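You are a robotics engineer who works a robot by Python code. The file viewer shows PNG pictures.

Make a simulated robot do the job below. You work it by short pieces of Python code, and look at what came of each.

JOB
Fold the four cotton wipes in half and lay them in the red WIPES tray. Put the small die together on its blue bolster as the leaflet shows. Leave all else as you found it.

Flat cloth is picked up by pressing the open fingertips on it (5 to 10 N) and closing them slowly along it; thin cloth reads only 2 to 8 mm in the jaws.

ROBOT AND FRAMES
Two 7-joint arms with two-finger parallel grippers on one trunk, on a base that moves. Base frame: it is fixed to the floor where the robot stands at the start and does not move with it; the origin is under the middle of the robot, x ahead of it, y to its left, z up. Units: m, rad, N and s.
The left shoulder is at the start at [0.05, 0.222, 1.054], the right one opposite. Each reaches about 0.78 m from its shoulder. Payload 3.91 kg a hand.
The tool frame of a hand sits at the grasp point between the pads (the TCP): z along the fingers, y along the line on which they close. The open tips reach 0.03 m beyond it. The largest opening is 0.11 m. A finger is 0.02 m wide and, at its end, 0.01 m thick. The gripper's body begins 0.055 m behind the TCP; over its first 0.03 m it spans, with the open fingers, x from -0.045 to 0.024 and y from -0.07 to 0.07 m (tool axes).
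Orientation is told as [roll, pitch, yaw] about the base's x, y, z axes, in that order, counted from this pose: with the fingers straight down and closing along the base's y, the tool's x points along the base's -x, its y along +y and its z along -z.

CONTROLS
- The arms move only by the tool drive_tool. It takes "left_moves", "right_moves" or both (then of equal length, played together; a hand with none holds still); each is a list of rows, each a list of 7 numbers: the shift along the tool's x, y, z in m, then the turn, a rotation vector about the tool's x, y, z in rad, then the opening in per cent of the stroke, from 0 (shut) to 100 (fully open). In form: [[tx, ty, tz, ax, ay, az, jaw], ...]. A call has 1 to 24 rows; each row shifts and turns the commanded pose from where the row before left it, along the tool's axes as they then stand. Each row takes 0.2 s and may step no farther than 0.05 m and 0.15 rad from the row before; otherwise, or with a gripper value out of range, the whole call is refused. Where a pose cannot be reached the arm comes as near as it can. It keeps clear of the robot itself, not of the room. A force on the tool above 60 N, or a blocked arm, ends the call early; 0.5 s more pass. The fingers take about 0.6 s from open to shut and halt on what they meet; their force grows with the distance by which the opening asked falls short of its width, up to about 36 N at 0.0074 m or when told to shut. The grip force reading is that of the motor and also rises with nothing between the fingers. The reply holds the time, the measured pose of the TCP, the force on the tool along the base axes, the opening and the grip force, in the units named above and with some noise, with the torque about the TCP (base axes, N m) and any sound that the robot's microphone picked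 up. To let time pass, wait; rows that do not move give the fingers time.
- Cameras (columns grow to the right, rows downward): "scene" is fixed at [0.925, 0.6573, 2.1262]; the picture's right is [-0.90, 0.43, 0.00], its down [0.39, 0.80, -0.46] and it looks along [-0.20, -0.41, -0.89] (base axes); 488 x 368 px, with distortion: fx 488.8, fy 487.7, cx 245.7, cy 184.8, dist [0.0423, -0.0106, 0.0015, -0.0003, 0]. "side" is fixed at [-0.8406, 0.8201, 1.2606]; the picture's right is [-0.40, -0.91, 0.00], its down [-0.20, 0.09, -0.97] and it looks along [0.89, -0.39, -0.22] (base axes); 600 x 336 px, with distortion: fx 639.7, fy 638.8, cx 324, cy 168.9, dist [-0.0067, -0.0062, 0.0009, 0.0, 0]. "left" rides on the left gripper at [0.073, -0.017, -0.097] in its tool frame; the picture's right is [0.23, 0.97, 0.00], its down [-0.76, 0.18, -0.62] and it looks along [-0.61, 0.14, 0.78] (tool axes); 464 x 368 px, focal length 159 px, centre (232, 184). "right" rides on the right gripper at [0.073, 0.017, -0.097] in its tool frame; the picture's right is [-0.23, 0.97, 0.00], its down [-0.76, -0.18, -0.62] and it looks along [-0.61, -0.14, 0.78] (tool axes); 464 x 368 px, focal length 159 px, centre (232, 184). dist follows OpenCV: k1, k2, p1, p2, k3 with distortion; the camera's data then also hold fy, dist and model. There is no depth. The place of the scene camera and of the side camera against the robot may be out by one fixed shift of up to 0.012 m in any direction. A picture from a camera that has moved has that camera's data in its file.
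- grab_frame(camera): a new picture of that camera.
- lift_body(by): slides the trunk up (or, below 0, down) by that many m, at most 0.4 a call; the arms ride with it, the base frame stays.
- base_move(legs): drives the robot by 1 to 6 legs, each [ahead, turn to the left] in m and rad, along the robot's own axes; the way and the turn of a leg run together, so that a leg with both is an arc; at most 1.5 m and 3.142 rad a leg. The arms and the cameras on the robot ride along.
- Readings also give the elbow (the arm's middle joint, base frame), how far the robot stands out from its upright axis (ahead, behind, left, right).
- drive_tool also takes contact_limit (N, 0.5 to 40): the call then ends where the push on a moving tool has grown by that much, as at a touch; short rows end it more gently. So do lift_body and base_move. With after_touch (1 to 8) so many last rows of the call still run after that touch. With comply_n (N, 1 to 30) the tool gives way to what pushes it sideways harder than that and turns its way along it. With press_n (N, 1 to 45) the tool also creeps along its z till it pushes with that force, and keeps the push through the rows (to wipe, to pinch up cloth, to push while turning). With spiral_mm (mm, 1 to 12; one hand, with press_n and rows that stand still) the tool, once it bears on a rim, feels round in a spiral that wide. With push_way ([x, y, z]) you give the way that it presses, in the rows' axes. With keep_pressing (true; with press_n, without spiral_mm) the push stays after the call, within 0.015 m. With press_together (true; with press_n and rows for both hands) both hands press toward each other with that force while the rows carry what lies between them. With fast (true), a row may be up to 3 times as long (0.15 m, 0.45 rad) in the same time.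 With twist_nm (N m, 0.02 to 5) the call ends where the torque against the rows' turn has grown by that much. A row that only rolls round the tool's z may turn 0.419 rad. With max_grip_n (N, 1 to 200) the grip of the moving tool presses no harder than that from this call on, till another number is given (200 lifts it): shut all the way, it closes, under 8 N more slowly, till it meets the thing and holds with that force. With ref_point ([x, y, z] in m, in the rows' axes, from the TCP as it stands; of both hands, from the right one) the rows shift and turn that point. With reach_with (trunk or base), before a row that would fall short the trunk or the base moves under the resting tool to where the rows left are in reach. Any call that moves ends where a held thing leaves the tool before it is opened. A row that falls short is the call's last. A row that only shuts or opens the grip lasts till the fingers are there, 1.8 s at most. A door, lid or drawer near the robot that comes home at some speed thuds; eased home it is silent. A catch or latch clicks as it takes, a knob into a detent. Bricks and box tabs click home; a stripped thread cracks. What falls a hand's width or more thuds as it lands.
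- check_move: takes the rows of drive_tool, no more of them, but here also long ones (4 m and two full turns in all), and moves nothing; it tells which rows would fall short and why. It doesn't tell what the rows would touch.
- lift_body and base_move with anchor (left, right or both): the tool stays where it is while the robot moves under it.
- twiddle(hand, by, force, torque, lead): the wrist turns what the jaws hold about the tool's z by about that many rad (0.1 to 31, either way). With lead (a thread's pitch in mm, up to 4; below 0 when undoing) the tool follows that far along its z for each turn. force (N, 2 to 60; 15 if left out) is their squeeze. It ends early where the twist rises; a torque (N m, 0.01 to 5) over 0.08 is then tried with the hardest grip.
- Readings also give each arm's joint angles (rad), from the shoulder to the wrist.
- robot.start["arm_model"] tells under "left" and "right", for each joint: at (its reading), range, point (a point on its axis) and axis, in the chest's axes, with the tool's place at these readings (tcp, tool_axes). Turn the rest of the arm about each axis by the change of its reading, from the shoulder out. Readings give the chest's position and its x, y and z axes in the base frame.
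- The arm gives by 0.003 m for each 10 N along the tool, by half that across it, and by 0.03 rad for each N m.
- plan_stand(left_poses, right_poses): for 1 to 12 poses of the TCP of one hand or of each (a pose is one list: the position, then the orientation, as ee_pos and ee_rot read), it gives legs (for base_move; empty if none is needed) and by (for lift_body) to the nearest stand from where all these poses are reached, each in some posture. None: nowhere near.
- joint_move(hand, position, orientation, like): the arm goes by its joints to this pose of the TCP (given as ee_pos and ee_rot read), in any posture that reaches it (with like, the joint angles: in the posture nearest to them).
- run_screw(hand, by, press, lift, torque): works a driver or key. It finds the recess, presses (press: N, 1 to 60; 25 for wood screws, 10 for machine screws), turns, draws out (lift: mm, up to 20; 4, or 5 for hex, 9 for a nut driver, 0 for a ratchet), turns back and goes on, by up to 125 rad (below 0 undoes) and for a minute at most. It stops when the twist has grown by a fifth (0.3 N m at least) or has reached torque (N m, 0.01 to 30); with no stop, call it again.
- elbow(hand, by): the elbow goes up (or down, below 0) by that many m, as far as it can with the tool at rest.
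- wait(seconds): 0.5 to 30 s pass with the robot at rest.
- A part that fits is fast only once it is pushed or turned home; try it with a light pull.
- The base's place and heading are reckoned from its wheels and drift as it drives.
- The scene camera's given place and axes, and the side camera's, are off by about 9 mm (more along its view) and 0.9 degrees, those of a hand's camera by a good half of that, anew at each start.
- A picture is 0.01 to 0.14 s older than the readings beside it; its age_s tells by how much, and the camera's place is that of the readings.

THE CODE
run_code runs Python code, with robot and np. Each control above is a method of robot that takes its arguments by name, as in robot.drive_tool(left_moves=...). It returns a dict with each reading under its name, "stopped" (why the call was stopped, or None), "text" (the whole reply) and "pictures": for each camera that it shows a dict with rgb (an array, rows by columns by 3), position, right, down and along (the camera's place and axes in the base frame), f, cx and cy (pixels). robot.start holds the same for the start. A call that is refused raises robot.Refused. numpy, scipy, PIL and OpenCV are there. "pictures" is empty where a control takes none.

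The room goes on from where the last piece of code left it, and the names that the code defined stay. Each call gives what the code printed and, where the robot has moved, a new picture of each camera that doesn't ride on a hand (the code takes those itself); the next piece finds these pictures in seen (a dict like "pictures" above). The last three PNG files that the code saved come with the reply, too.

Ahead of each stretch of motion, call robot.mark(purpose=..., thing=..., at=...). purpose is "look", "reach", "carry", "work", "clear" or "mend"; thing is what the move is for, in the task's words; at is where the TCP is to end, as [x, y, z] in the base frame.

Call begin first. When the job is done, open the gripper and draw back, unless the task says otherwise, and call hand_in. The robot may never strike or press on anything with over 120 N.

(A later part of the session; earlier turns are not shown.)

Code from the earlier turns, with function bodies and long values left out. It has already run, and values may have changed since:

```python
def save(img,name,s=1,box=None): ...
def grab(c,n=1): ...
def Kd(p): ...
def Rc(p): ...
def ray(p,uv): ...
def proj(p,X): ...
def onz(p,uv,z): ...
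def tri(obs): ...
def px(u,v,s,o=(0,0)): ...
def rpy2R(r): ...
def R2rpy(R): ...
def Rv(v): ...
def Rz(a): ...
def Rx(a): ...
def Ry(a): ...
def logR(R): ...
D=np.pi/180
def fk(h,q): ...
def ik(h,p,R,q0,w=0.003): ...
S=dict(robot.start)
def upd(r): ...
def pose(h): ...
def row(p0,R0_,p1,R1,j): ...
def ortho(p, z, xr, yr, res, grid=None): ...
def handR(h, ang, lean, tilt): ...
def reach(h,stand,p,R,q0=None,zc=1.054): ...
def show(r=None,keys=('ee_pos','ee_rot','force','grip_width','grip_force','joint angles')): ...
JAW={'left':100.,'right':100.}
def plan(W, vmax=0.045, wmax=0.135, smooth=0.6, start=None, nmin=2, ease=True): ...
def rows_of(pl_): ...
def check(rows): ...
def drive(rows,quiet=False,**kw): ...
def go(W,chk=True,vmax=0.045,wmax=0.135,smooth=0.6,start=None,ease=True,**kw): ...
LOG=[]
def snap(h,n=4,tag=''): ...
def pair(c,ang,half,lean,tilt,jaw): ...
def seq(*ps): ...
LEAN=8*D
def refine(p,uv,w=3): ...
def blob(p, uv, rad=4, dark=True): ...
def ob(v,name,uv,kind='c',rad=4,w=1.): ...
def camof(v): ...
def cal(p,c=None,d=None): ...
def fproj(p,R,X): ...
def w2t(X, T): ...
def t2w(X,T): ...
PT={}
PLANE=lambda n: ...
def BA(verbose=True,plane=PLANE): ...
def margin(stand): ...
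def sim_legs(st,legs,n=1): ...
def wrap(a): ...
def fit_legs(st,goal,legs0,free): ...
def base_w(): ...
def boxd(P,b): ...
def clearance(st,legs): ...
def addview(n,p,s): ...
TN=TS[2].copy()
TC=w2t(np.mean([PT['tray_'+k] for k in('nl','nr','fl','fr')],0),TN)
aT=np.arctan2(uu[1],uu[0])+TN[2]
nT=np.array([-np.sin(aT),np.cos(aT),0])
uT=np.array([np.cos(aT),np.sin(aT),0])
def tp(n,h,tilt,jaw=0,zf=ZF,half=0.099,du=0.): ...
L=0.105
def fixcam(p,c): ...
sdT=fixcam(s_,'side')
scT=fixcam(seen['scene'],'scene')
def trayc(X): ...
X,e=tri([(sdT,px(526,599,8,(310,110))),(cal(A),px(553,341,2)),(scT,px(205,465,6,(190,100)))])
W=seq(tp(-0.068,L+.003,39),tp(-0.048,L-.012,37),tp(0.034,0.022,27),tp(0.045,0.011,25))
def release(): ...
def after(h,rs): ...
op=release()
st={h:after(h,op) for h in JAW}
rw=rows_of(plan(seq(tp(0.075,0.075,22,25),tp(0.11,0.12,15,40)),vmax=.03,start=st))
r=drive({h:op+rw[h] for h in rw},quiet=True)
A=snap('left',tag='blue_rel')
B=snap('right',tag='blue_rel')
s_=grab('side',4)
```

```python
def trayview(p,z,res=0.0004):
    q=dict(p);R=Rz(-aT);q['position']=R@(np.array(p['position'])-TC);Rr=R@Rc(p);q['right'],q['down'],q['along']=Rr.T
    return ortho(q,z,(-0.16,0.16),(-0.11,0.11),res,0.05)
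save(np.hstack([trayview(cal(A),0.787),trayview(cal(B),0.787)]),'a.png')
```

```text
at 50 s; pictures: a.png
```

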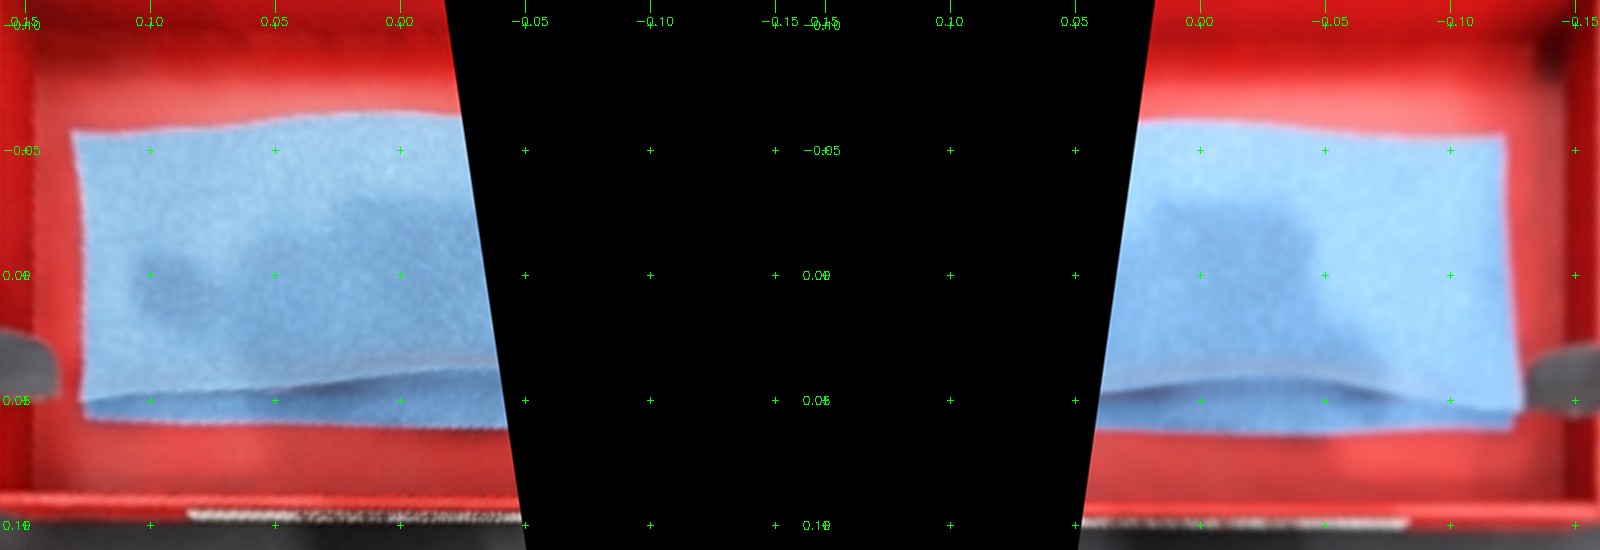

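```python
def corners(k,views,z=0.781):
    out={}
    for c in('nl','nr','fl','fr'):
        X=w2t(PT[k+'_'+c],TN);est=[]
        for v in views:
            q=cal(v);uv=proj(q,X)
            if (X-q['position'])@q['along']>0.05 and 6<uv[0]<458 and 6<uv[1]<200:
                u2=refine(v,uv,4)
                if np.linalg.norm(u2-uv)>1e-6: est.append(onz(q,u2,z))
        print(c,X,[((e-X)*1000).round(1) for e in est]);out[c]=X
    return out
cy=corners('y',[A,B])
def midline(c):
    l=(c['fl']+c['fr'])/2;r_=(c['nl']+c['nr'])/2;m=(l+r_)/2+[-0.002,0,0];m[2]=0.781
    return m,np.arctan2(*(l-r_)[[1,0]])
def pinch(c,ang,j0=40,via=None):
    robot.mark(purpose='reach',thing=THING,at=list(map(float,c+[0,0,.031])))
    W=seq(*(via or []),pair(c+[0,0,0.045],ang,0.10,LEAN,0,j0),pair(c+[0,0,0.005],ang,0.10,LEAN,0,j0))
    r=go(W,quiet=True,vmax=0.042)
    if r['stopped']: return r
    robot.mark(purpose='work',thing=THING,at=list(map(float,c+[0,0,.031])))
    cl=[[0,0,0,0,0,0,float(j0)]]*5+[[0,0,0,0,0,0,float(j)] for j in np.linspace(j0,0,9)[1:]]+[[0,0,0,0,0,0,0]]
    return drive({'left':cl,'right':cl},press_n=7,quiet=True)
THING='yellow cotton wipe'
c_,a_=midline(cy);print(c_,a_/D)
r=pinch(c_,a_);show(r)
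A=snap('left',tag='y_pinch');B=snap('right',tag='y_pinch')
save(np.hstack([A['rgb'][:260],B['rgb'][:260]]),'a.png',2)
```

```text
nl [0.4141 0.4602 0.781 ] []
nr [0.4095 0.2068 0.781 ] [array([-1.3,  0.3, -0. ])]
fl [0.6639 0.4583 0.7809] []
fr [0.6604 0.2054 0.7809] []
[0.535  0.3327 0.781 ] -0.37557173468372823
stopped: None | clock 60.6
left ee_pos=[0.6375, 0.3335, 0.8121] ee_rot=[0.003, 0.148, -0.002] force=[0.2, 2.5, 6.8] grip_width=0.0053 grip_force=3.4 joint angles=[1.655, -0.295, -1.803, 1.635, -1.548, 1.169, 0.321]
right ee_pos=[0.4325, 0.3336, 0.812] ee_rot=[0.003, 0.14, 3.129] force=[-0.6, 0.7, 7.1] grip_width=0.0018 grip_force=35.6 joint angles=[1.709, 1.892, -1.897, 2.297, -1.607, 1.389, -1.122]
base [0.8047, 0.5897, -1.536] chest [0.8096, 0.5917, 1.0534]
at 61 s; pictures: scene, side, a.png
```

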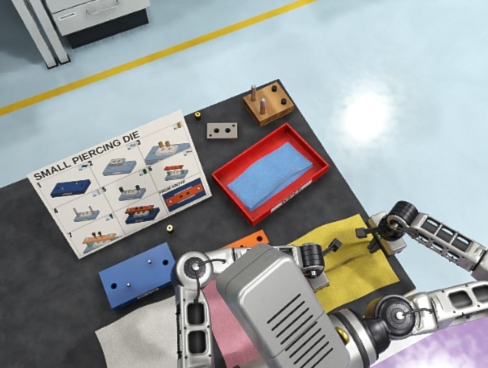

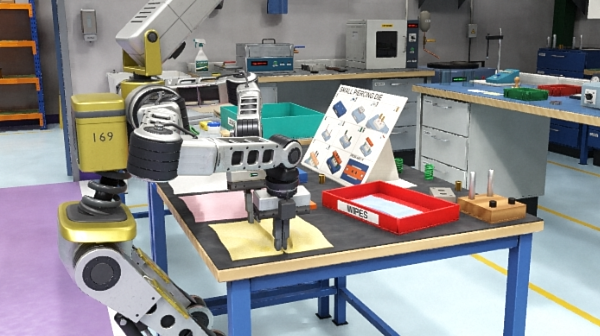

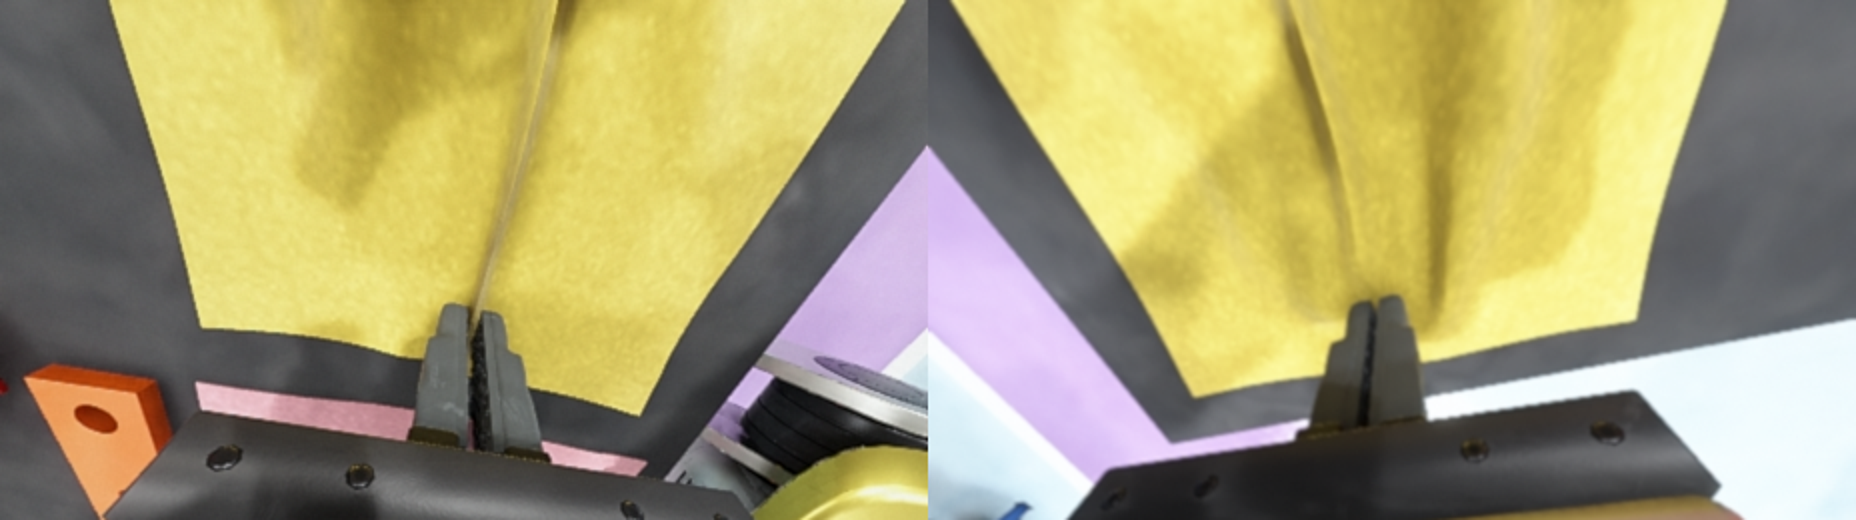

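```python
g=robot.grab_frame(camera='left');print(g['text'])
def halves(A,B,uvs):
    for q,pp in zip((A,B),uvs):
        p,R=q['tcp'];t=p+.03*R[:,2]
        print(q['hand'],[((onz(cal(q),refine(q,px(*uv,2),4),0.781)-t)[:2]*1000).round(1) for uv in pp])
halves(A,B,[[(201,328),(641,415)],[(708,320),(265,398)]])
halves(LOG[6],LOG[7],[[(246,333),(643,411)],[(684,322),(283,393)]])
save(np.hstack([A['rgb'][110:240,180:300],B['rgb'][110:240,160:280],LOG[6]['rgb'][110:240,180:300],LOG[7]['rgb'][110:240,160:280]]),'a.png',4)
save(grab('side',4)['rgb'],'b.png',8,(200,190,350,270))
```

```text
taken
left [array([  28.5, -118.5]), array([ 33.8, 103.9])]
right [array([ -28.2, -111.4]), array([-23.6, 112.2])]
left [array([  26.8, -101.2]), array([ 33.2, 103.4])]
right [array([ -27.7, -100.4]), array([-22.5, 102.4])]
at 61 s; pictures: a.png, b.png
```

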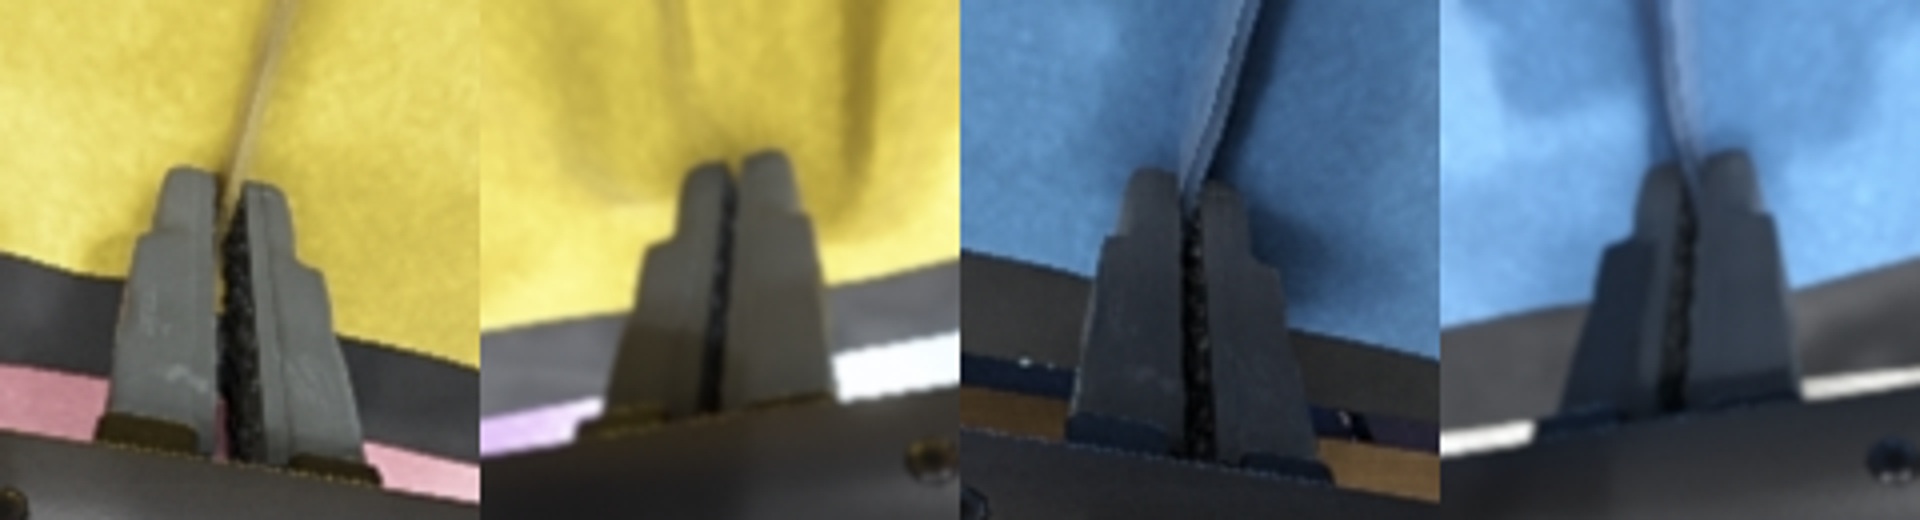

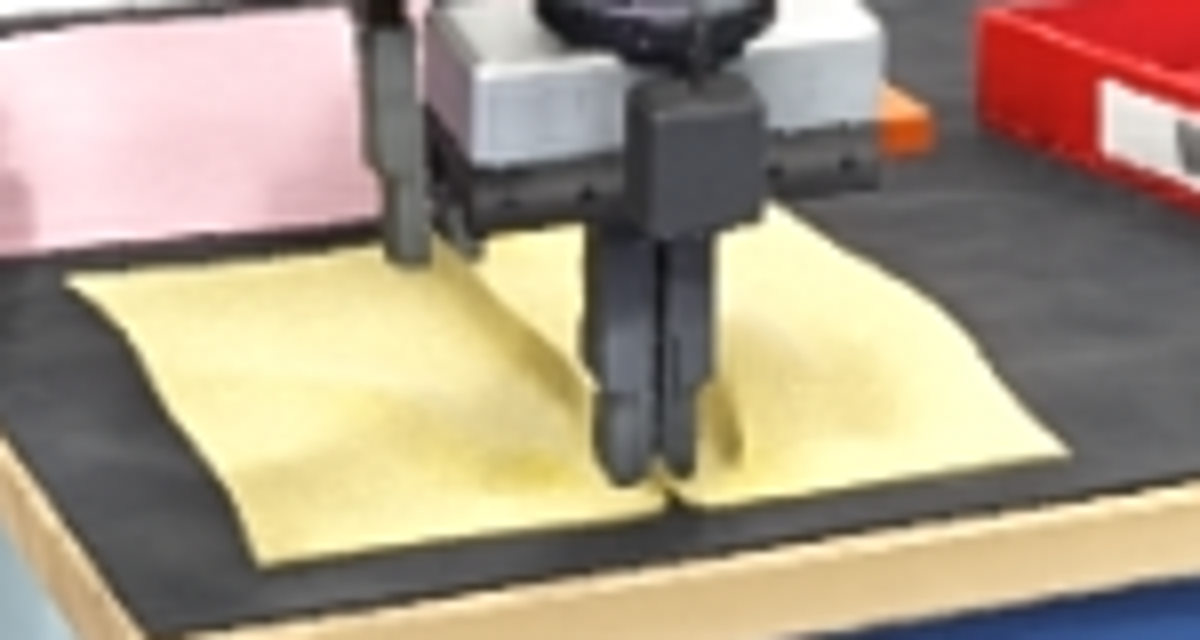

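```python
z=[[0,0,0,0,0,0,0.]]*3
r=drive({'left':z,'right':z},quiet=True);show(r,('force','grip_width','grip_force'))
if S['left_grip_force']>25:
    r=go(seq(pair(c_+[0,0,0.035],a_,0.099,LEAN,0,0)),vmax=0.012,quiet=True);show(r,('ee_pos','force','grip_width','grip_force'))
A=snap('left',tag='y_l');B=snap('right',tag='y_l')
save(np.hstack([A['rgb'][:260],B['rgb'][:260]]),'a.png',2)
save(grab('side',4)['rgb'],'b.png',8,(200,180,350,270))
```

```text
stopped: None | clock 61.3
left force=[0.1, 2.4, 6.9] grip_width=0.0053 grip_force=3.8
right force=[-0.6, 0.7, 7.0] grip_width=0.0018 grip_force=36.0
base [0.8047, 0.5897, -1.536] chest [0.8096, 0.5917, 1.0534]
at 61 s; pictures: scene, side, a.png, b.png
```

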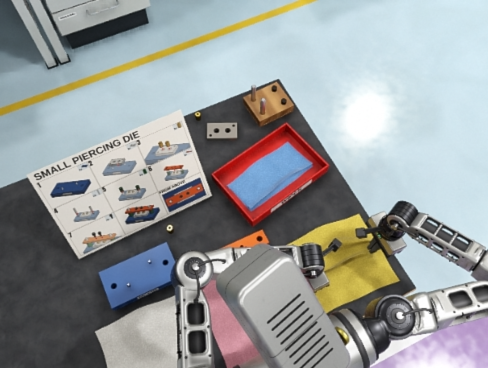

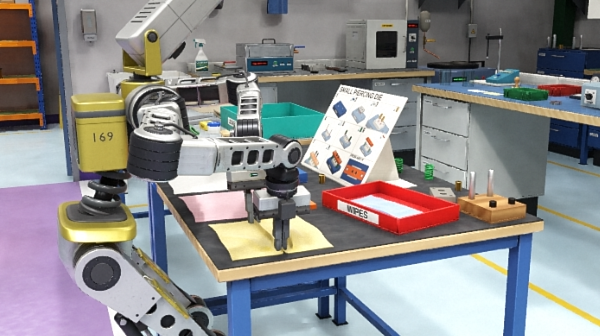

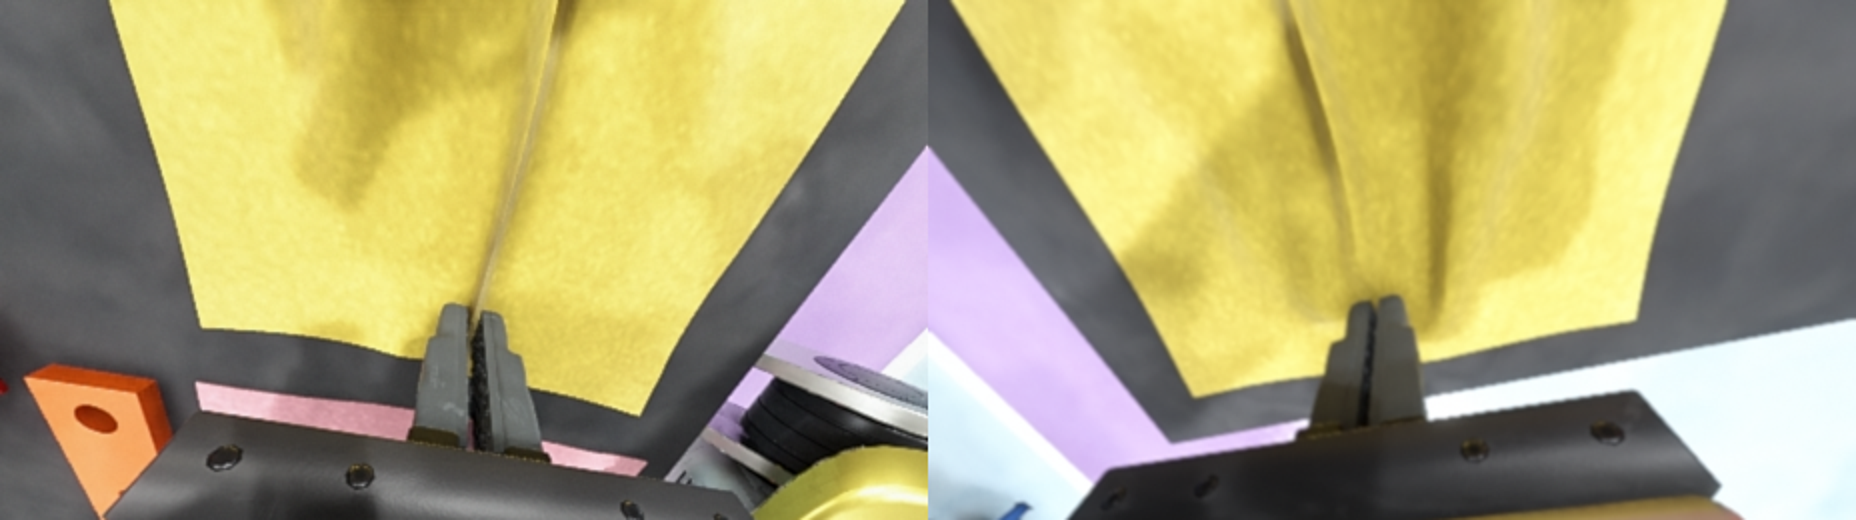

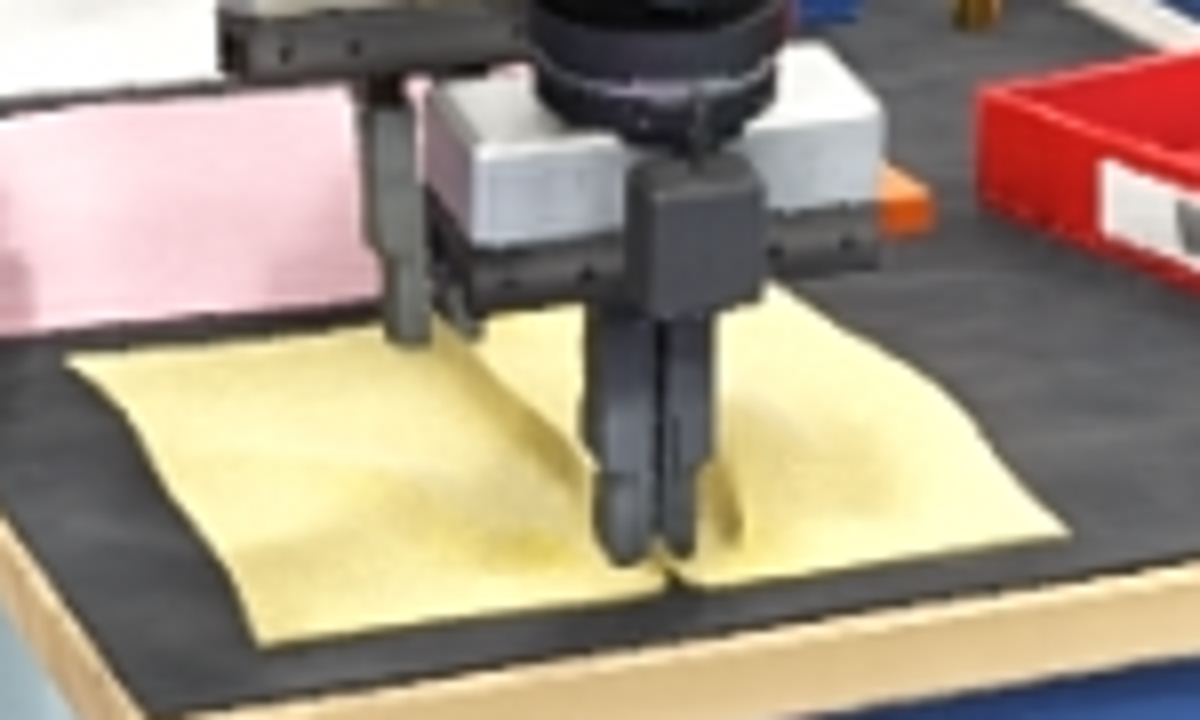

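```python
robot.mark(purpose='mend',thing=THING,at=[0.638,0.326,0.812])
p,R=pose('left');Rl=handR('left',a_,LEAN,0)
r=go({'left':[(p+[0,0,0.006],Rl,5),(p+[0,-0.007,0.006],Rl,19)]},vmax=0.005,smooth=0,quiet=True)
cl=[[0,0,0,0,0,0,19.]]*5+[[0,0,0,0,0,0,12.],[0,0,0,0,0,0,0.],[0,0,0,0,0,0,0.]]
r=drive({'left':cl},press_n=7,quiet=True);show(r,('ee_pos','force','grip_width','grip_force'))
A=snap('left',tag='y_l');B=snap('right',tag='y_l')
save(np.hstack([A['rgb'][:260],B['rgb'][:260]]),'a.png',2)
save(grab('side',4)['rgb'],'b.png',8,(200,180,350,270))
```

```text
stopped: None | clock 69.3
left ee_pos=[0.6364, 0.327, 0.812] force=[-0.9, 3.2, 7.2] grip_width=0.0028 grip_force=5.6
right ee_pos=[0.4325, 0.3336, 0.812] force=[-0.6, 0.8, 7.0] grip_width=0.0018 grip_force=36.3
base [0.8047, 0.5897, -1.536] chest [0.8096, 0.5917, 1.0534]
at 69 s; pictures: scene, side, a.png, b.png
```

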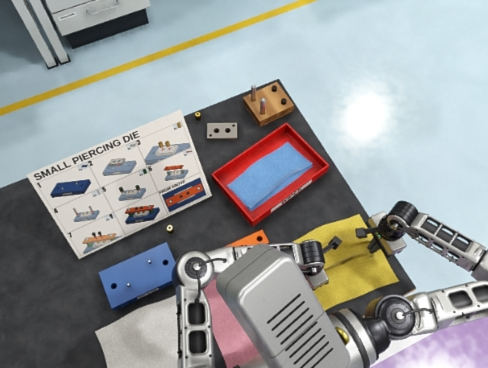

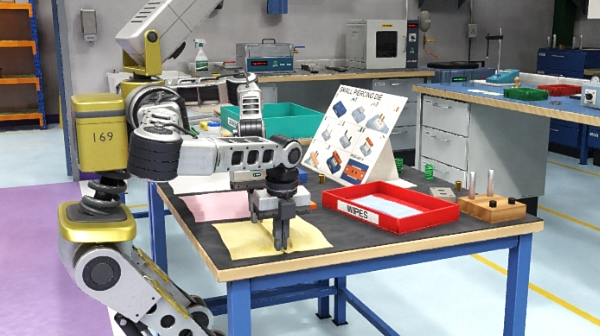

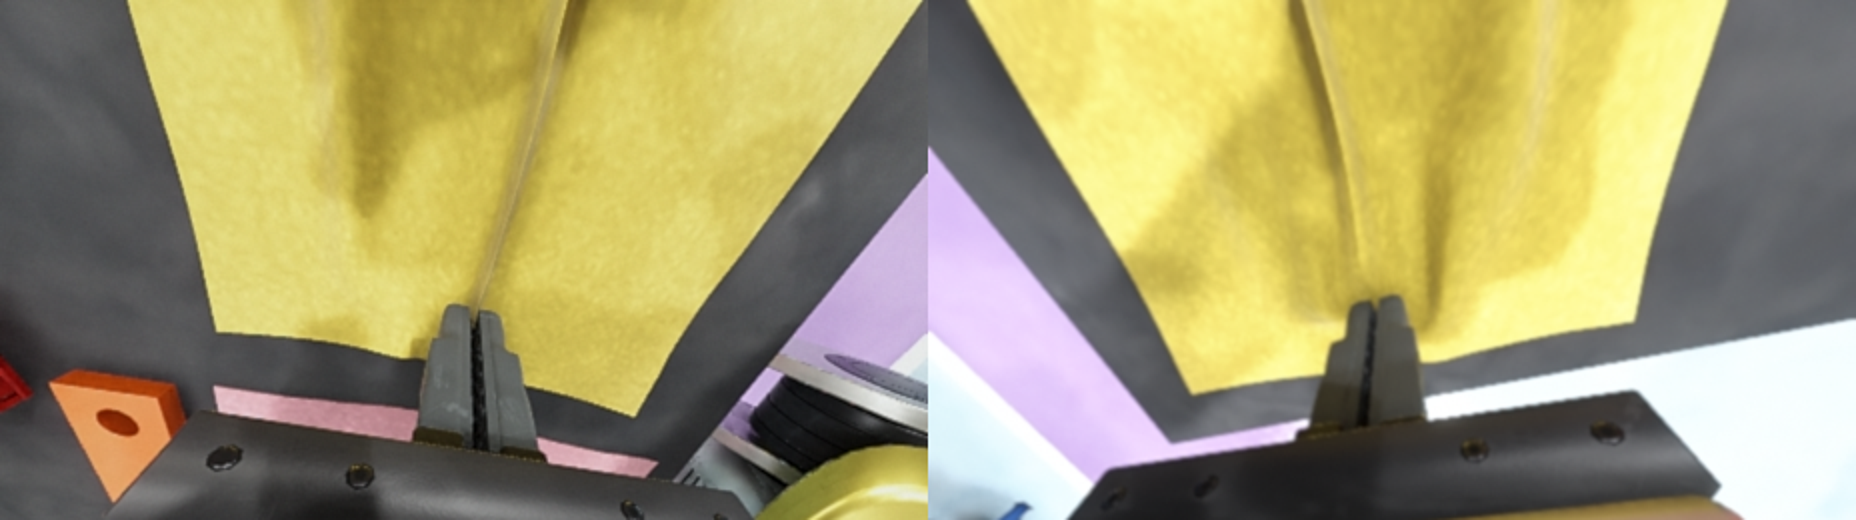

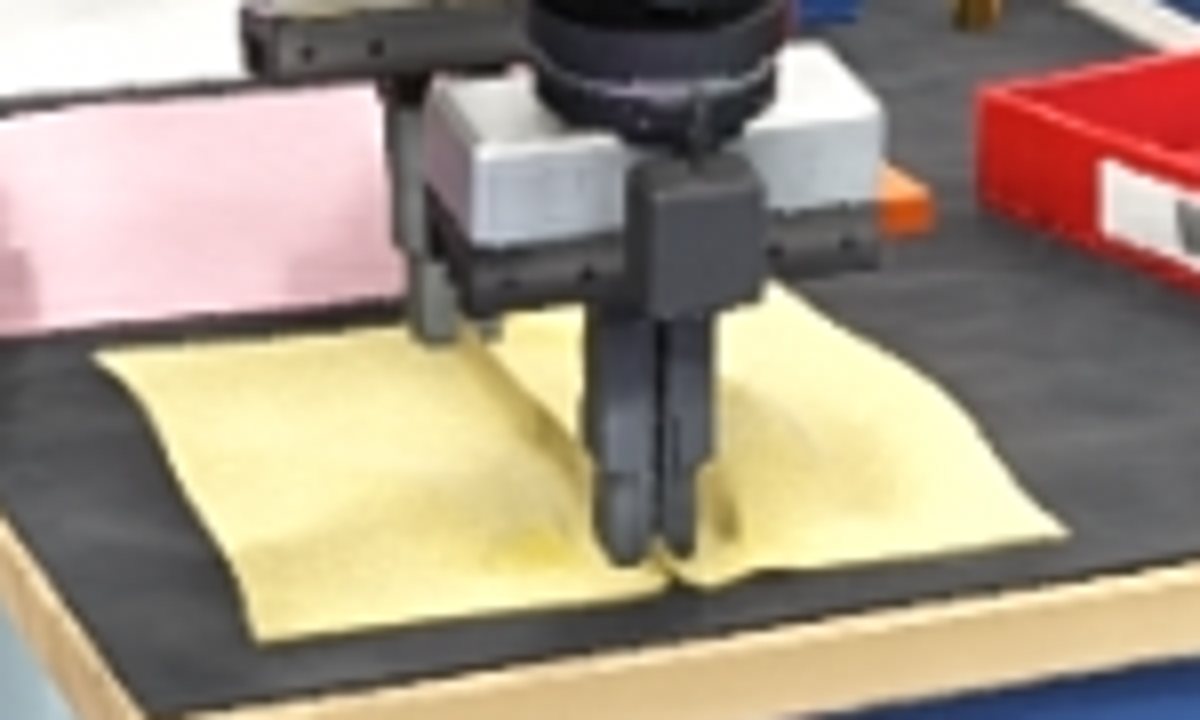

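```python
r=drive({'left':[[0,0,0,0,0,0,0.]]*2},max_grip_n=30);show(r,('force','grip_width','grip_force'))
robot.mark(purpose='work',thing=THING,at=[0.535,0.33,0.85])
c2=c_+[0,-0.003,0];a2=a_-1.8*D
r=go(seq(pair(c2+[0,0,0.035],a2,0.098,LEAN,0,0)),vmax=0.012,quiet=True);show(r,('ee_pos','force','grip_width','grip_force'))
A=snap('left',tag='y_l');B=snap('right',tag='y_l')
save(np.hstack([A['rgb'][:260],B['rgb'][:260]]),'a.png',2)
save(grab('side',4)['rgb'],'b.png',8,(200,180,350,270))
```

```text
note: {'left_mean force': [-0.95, 3.29, 7.11], 'right_mean force': [-0.62, 0.74, 7.04], "left joints allow a turn about the tool's z of": [3.142, -2.793]}
stopped: None | clock 69.8
left force=[-1.2, 3.4, 7.0] grip_width=0.0021 grip_force=35.9
right force=[-0.6, 0.7, 7.1] grip_width=0.0018 grip_force=36.1
base [0.8047, 0.5897, -1.536] chest [0.8096, 0.5917, 1.0534]
stopped: None | clock 71.0
left ee_pos=[0.6368, 0.3243, 0.8423] force=[-0.2, -0.2, -3.3] grip_width=0.0021 grip_force=35.6
right ee_pos=[0.4321, 0.3344, 0.8437] force=[-1.2, -1.0, 0.0] grip_width=0.0018 grip_force=35.7
base [0.8047, 0.5897, -1.536] chest [0.809, 0.591, 1.0533]
at 71 s; pictures: scene, side, a.png, b.png
```

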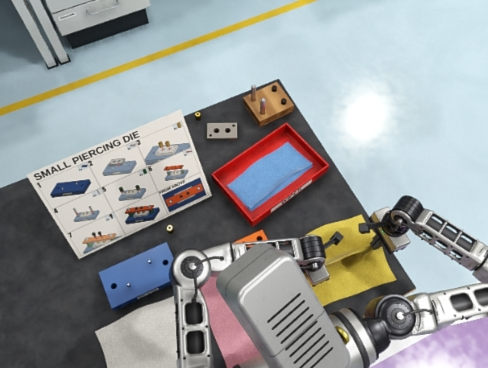

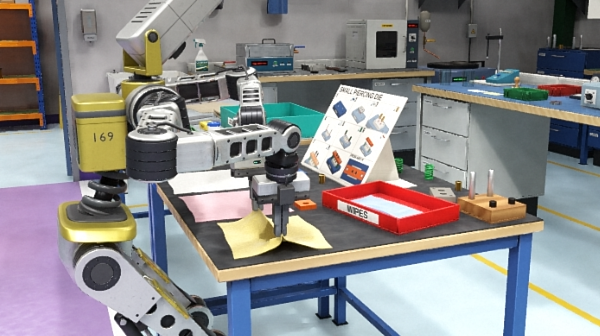

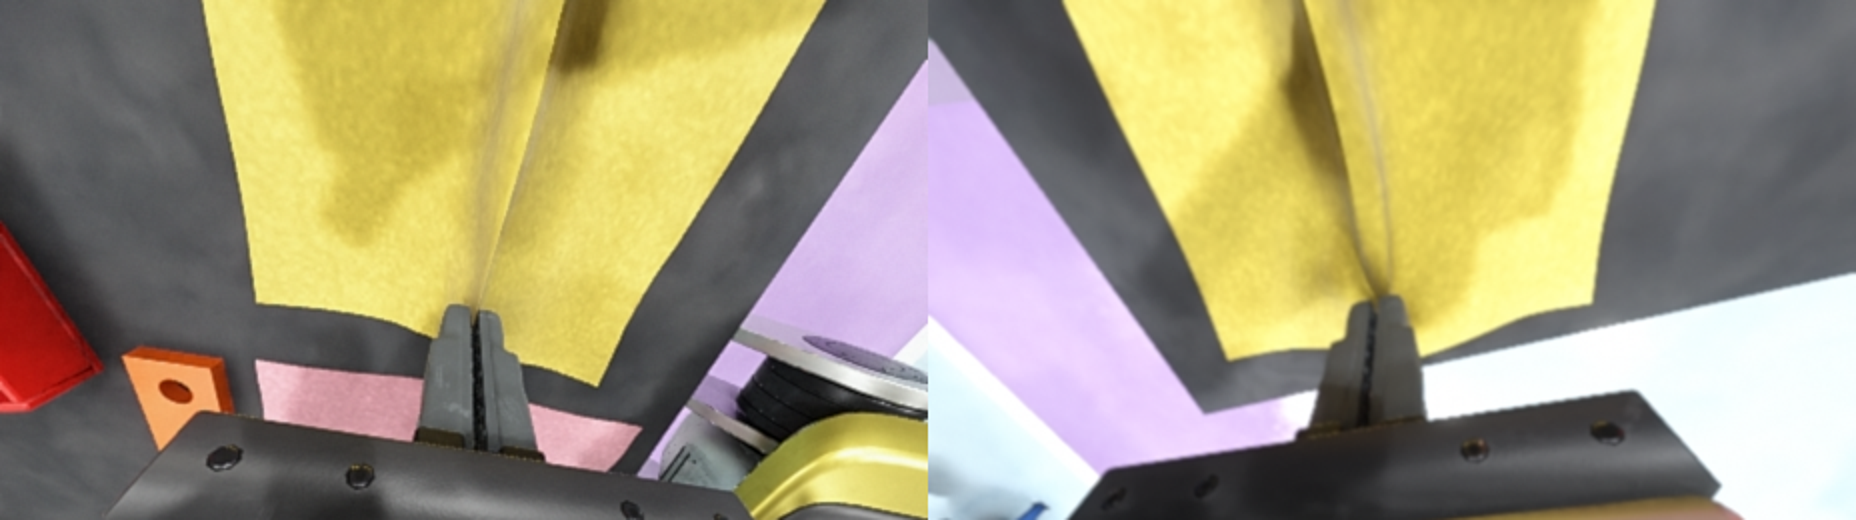

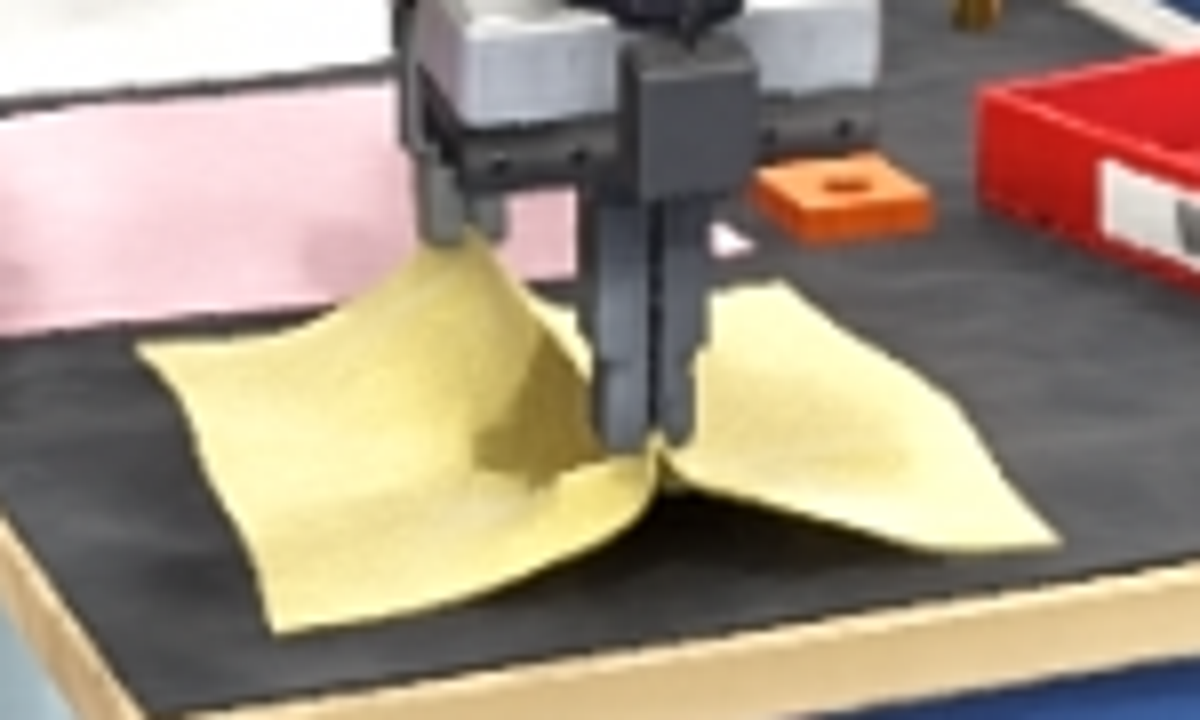

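```python
robot.mark(purpose='carry',thing=THING,at=[0.59,0.04,0.83])
L=0.113;zf=0.788
W=seq(pair(c2+[0,0,0.14],a2,0.098,LEAN,0,0),pair(c2+[0.01,-0.07,0.19],a2+2*D,0.098,LEAN,7*D,0),tp(-0.02,L+0.07,34,0,zf,.098),tp(-0.066,L+0.025,40,0,zf,.098))
r=go(W,vmax=0.034,quiet=True);show(r,('ee_pos','force','grip_width','grip_force'))
A=snap('left',tag='y_hov');B=snap('right',tag='y_hov')
save(np.hstack([A['rgb'][:260],B['rgb'][:260]]),'a.png',2)
s_=grab('side',4);save(s_['rgb'],'b.png',8,(310,110,470,240))
```

```text
stopped: None | clock 75.0
left ee_pos=[0.6998, -0.0305, 0.9479] force=[0.9, -0.7, -3.6] grip_width=0.0021 grip_force=36.2
right ee_pos=[0.5037, -0.0772, 0.9475] force=[-0.4, 0.0, 0.7] grip_width=0.0018 grip_force=36.1
base [0.8047, 0.5897, -1.536] chest [0.809, 0.5909, 1.0518]
at 77 s; pictures: scene, side, a.png, b.png
```

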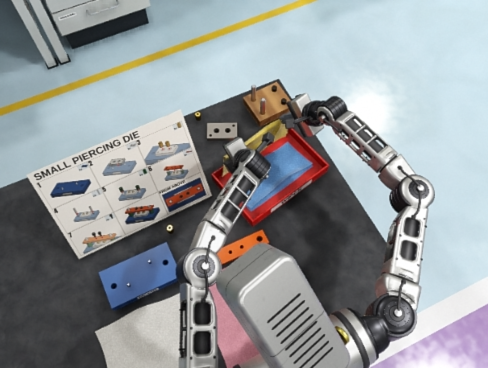

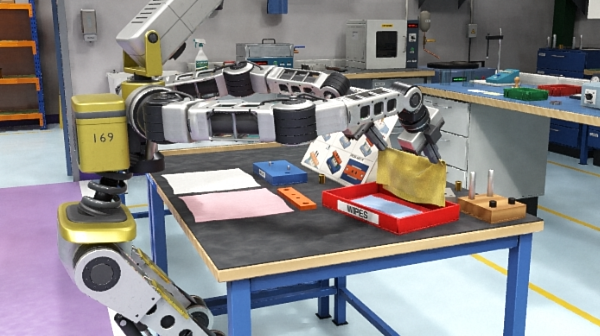

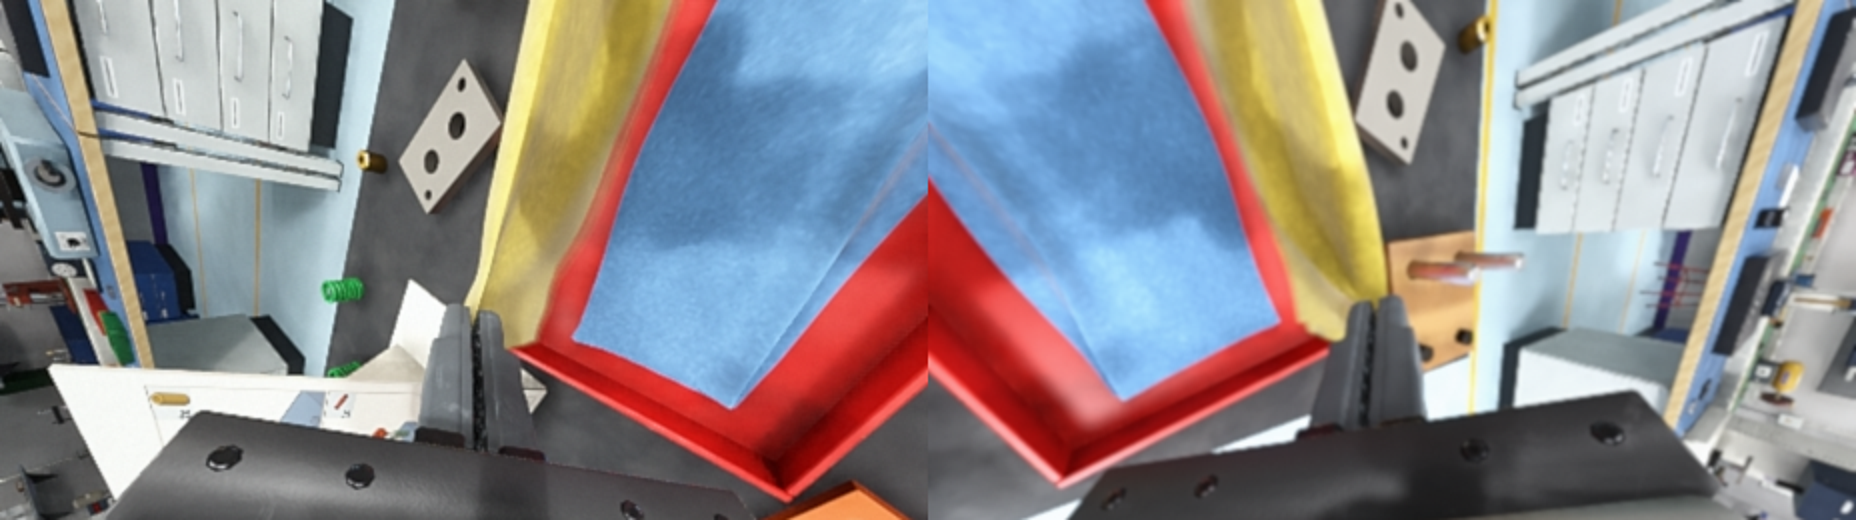

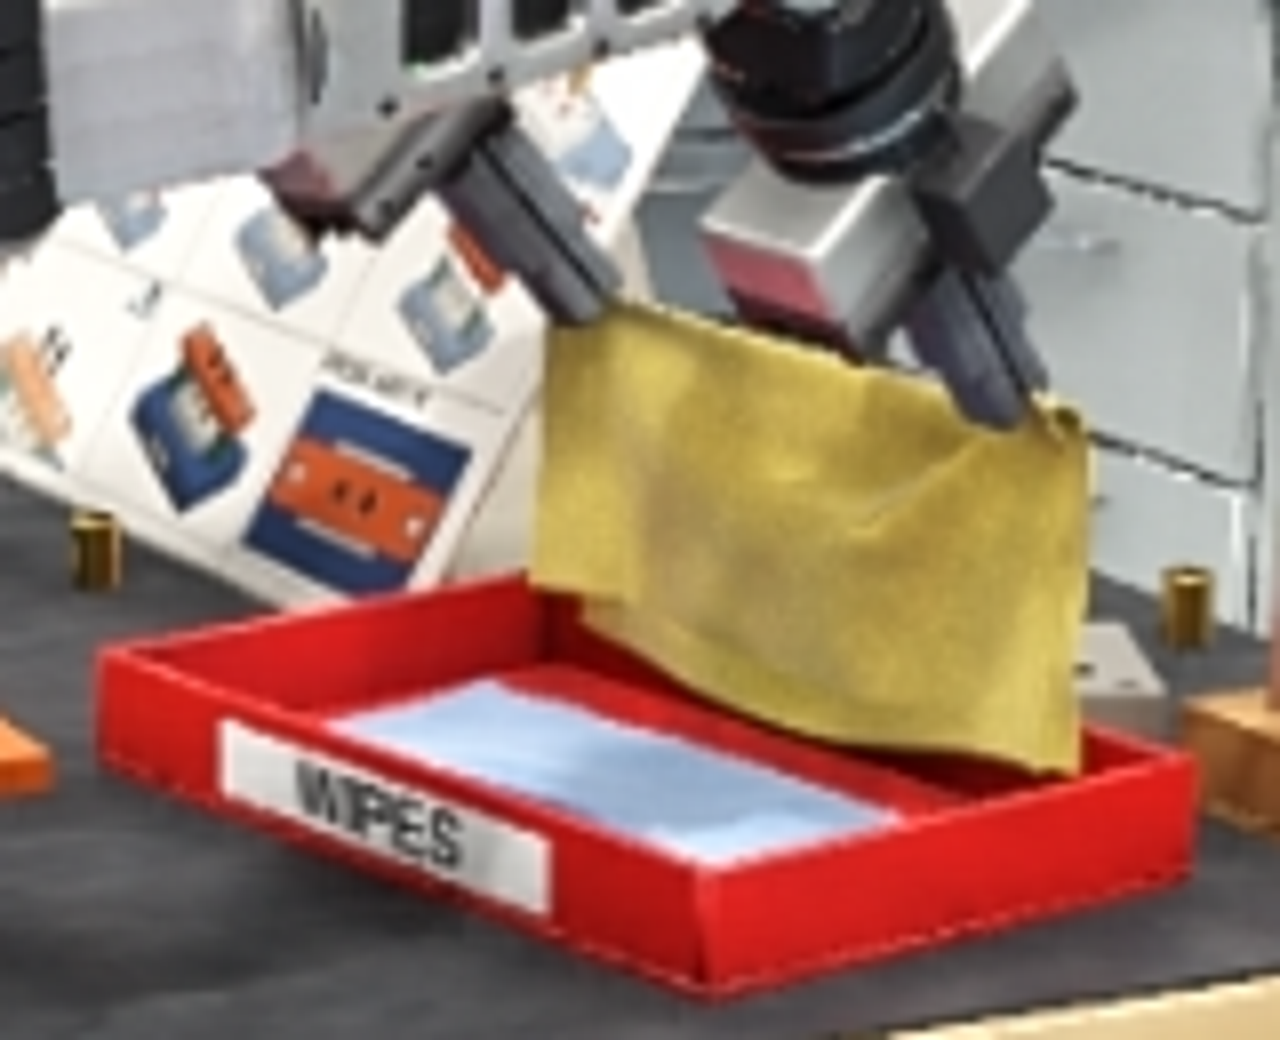

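```python
def lay(L,zf,half=.098,n0=-0.060):
    W=seq(tp(n0,L+.004,39,0,zf,half),tp(n0+.017,L-.012,37,0,zf,half),tp(n0+L-.011,0.024,25,0,zf,half),tp(n0+L-.002,0.012,22,0,zf,half))
    r=go(W,vmax=0.014,quiet=True);show(r,('ee_pos','force','grip_width','grip_force'))
    return r
def letgo(zf,jaw=50):
    robot.mark(purpose='clear',thing=THING,at=[0.57,0.11,0.93])
    op=release();st={h:after(h,op) for h in JAW};JAW.update(left=21.,right=21.)
    rw=rows_of(plan(seq(tp(0.078,0.075,20,25,zf),tp(0.11,0.115,15,jaw,zf)),vmax=.03,start=st))
    return drive({h:op+rw[h] for h in rw},quiet=True,max_grip_n=200)
r=lay(0.113,0.788)
if not r['stopped']: r=letgo(0.788);show(r,('ee_pos','force','grip_width','grip_force'))
A=snap('left',tag='y_rel');B=snap('right',tag='y_rel')
save(np.hstack([trayview(cal(A),0.792),trayview(cal(B),0.792)]),'a.png')
s_=grab('side',4);save(s_['rgb'],'b.png',8,(310,150,470,240))
```

```text
stopped: None | clock 79.6
left ee_pos=[0.6767, 0.0772, 0.8277] force=[-1.1, -0.3, -1.7] grip_width=0.0021 grip_force=36.1
right ee_pos=[0.4776, 0.0298, 0.827] force=[-1.1, -1.3, 1.2] grip_width=0.0018 grip_force=36.3
base [0.8047, 0.5897, -1.536] chest [0.809, 0.5909, 1.0497]
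stopped: None | clock 82.2
left ee_pos=[0.666, 0.1304, 0.9323] force=[-0.6, 0.5, -2.2] grip_width=0.0553 grip_force=0.0
right ee_pos=[0.4644, 0.0839, 0.9326] force=[-0.4, -0.3, -0.9] grip_width=0.0549 grip_force=0.1
base [0.8047, 0.5897, -1.536] chest [0.809, 0.5909, 1.0497]
at 82 s; pictures: scene, side, a.png, b.png
```

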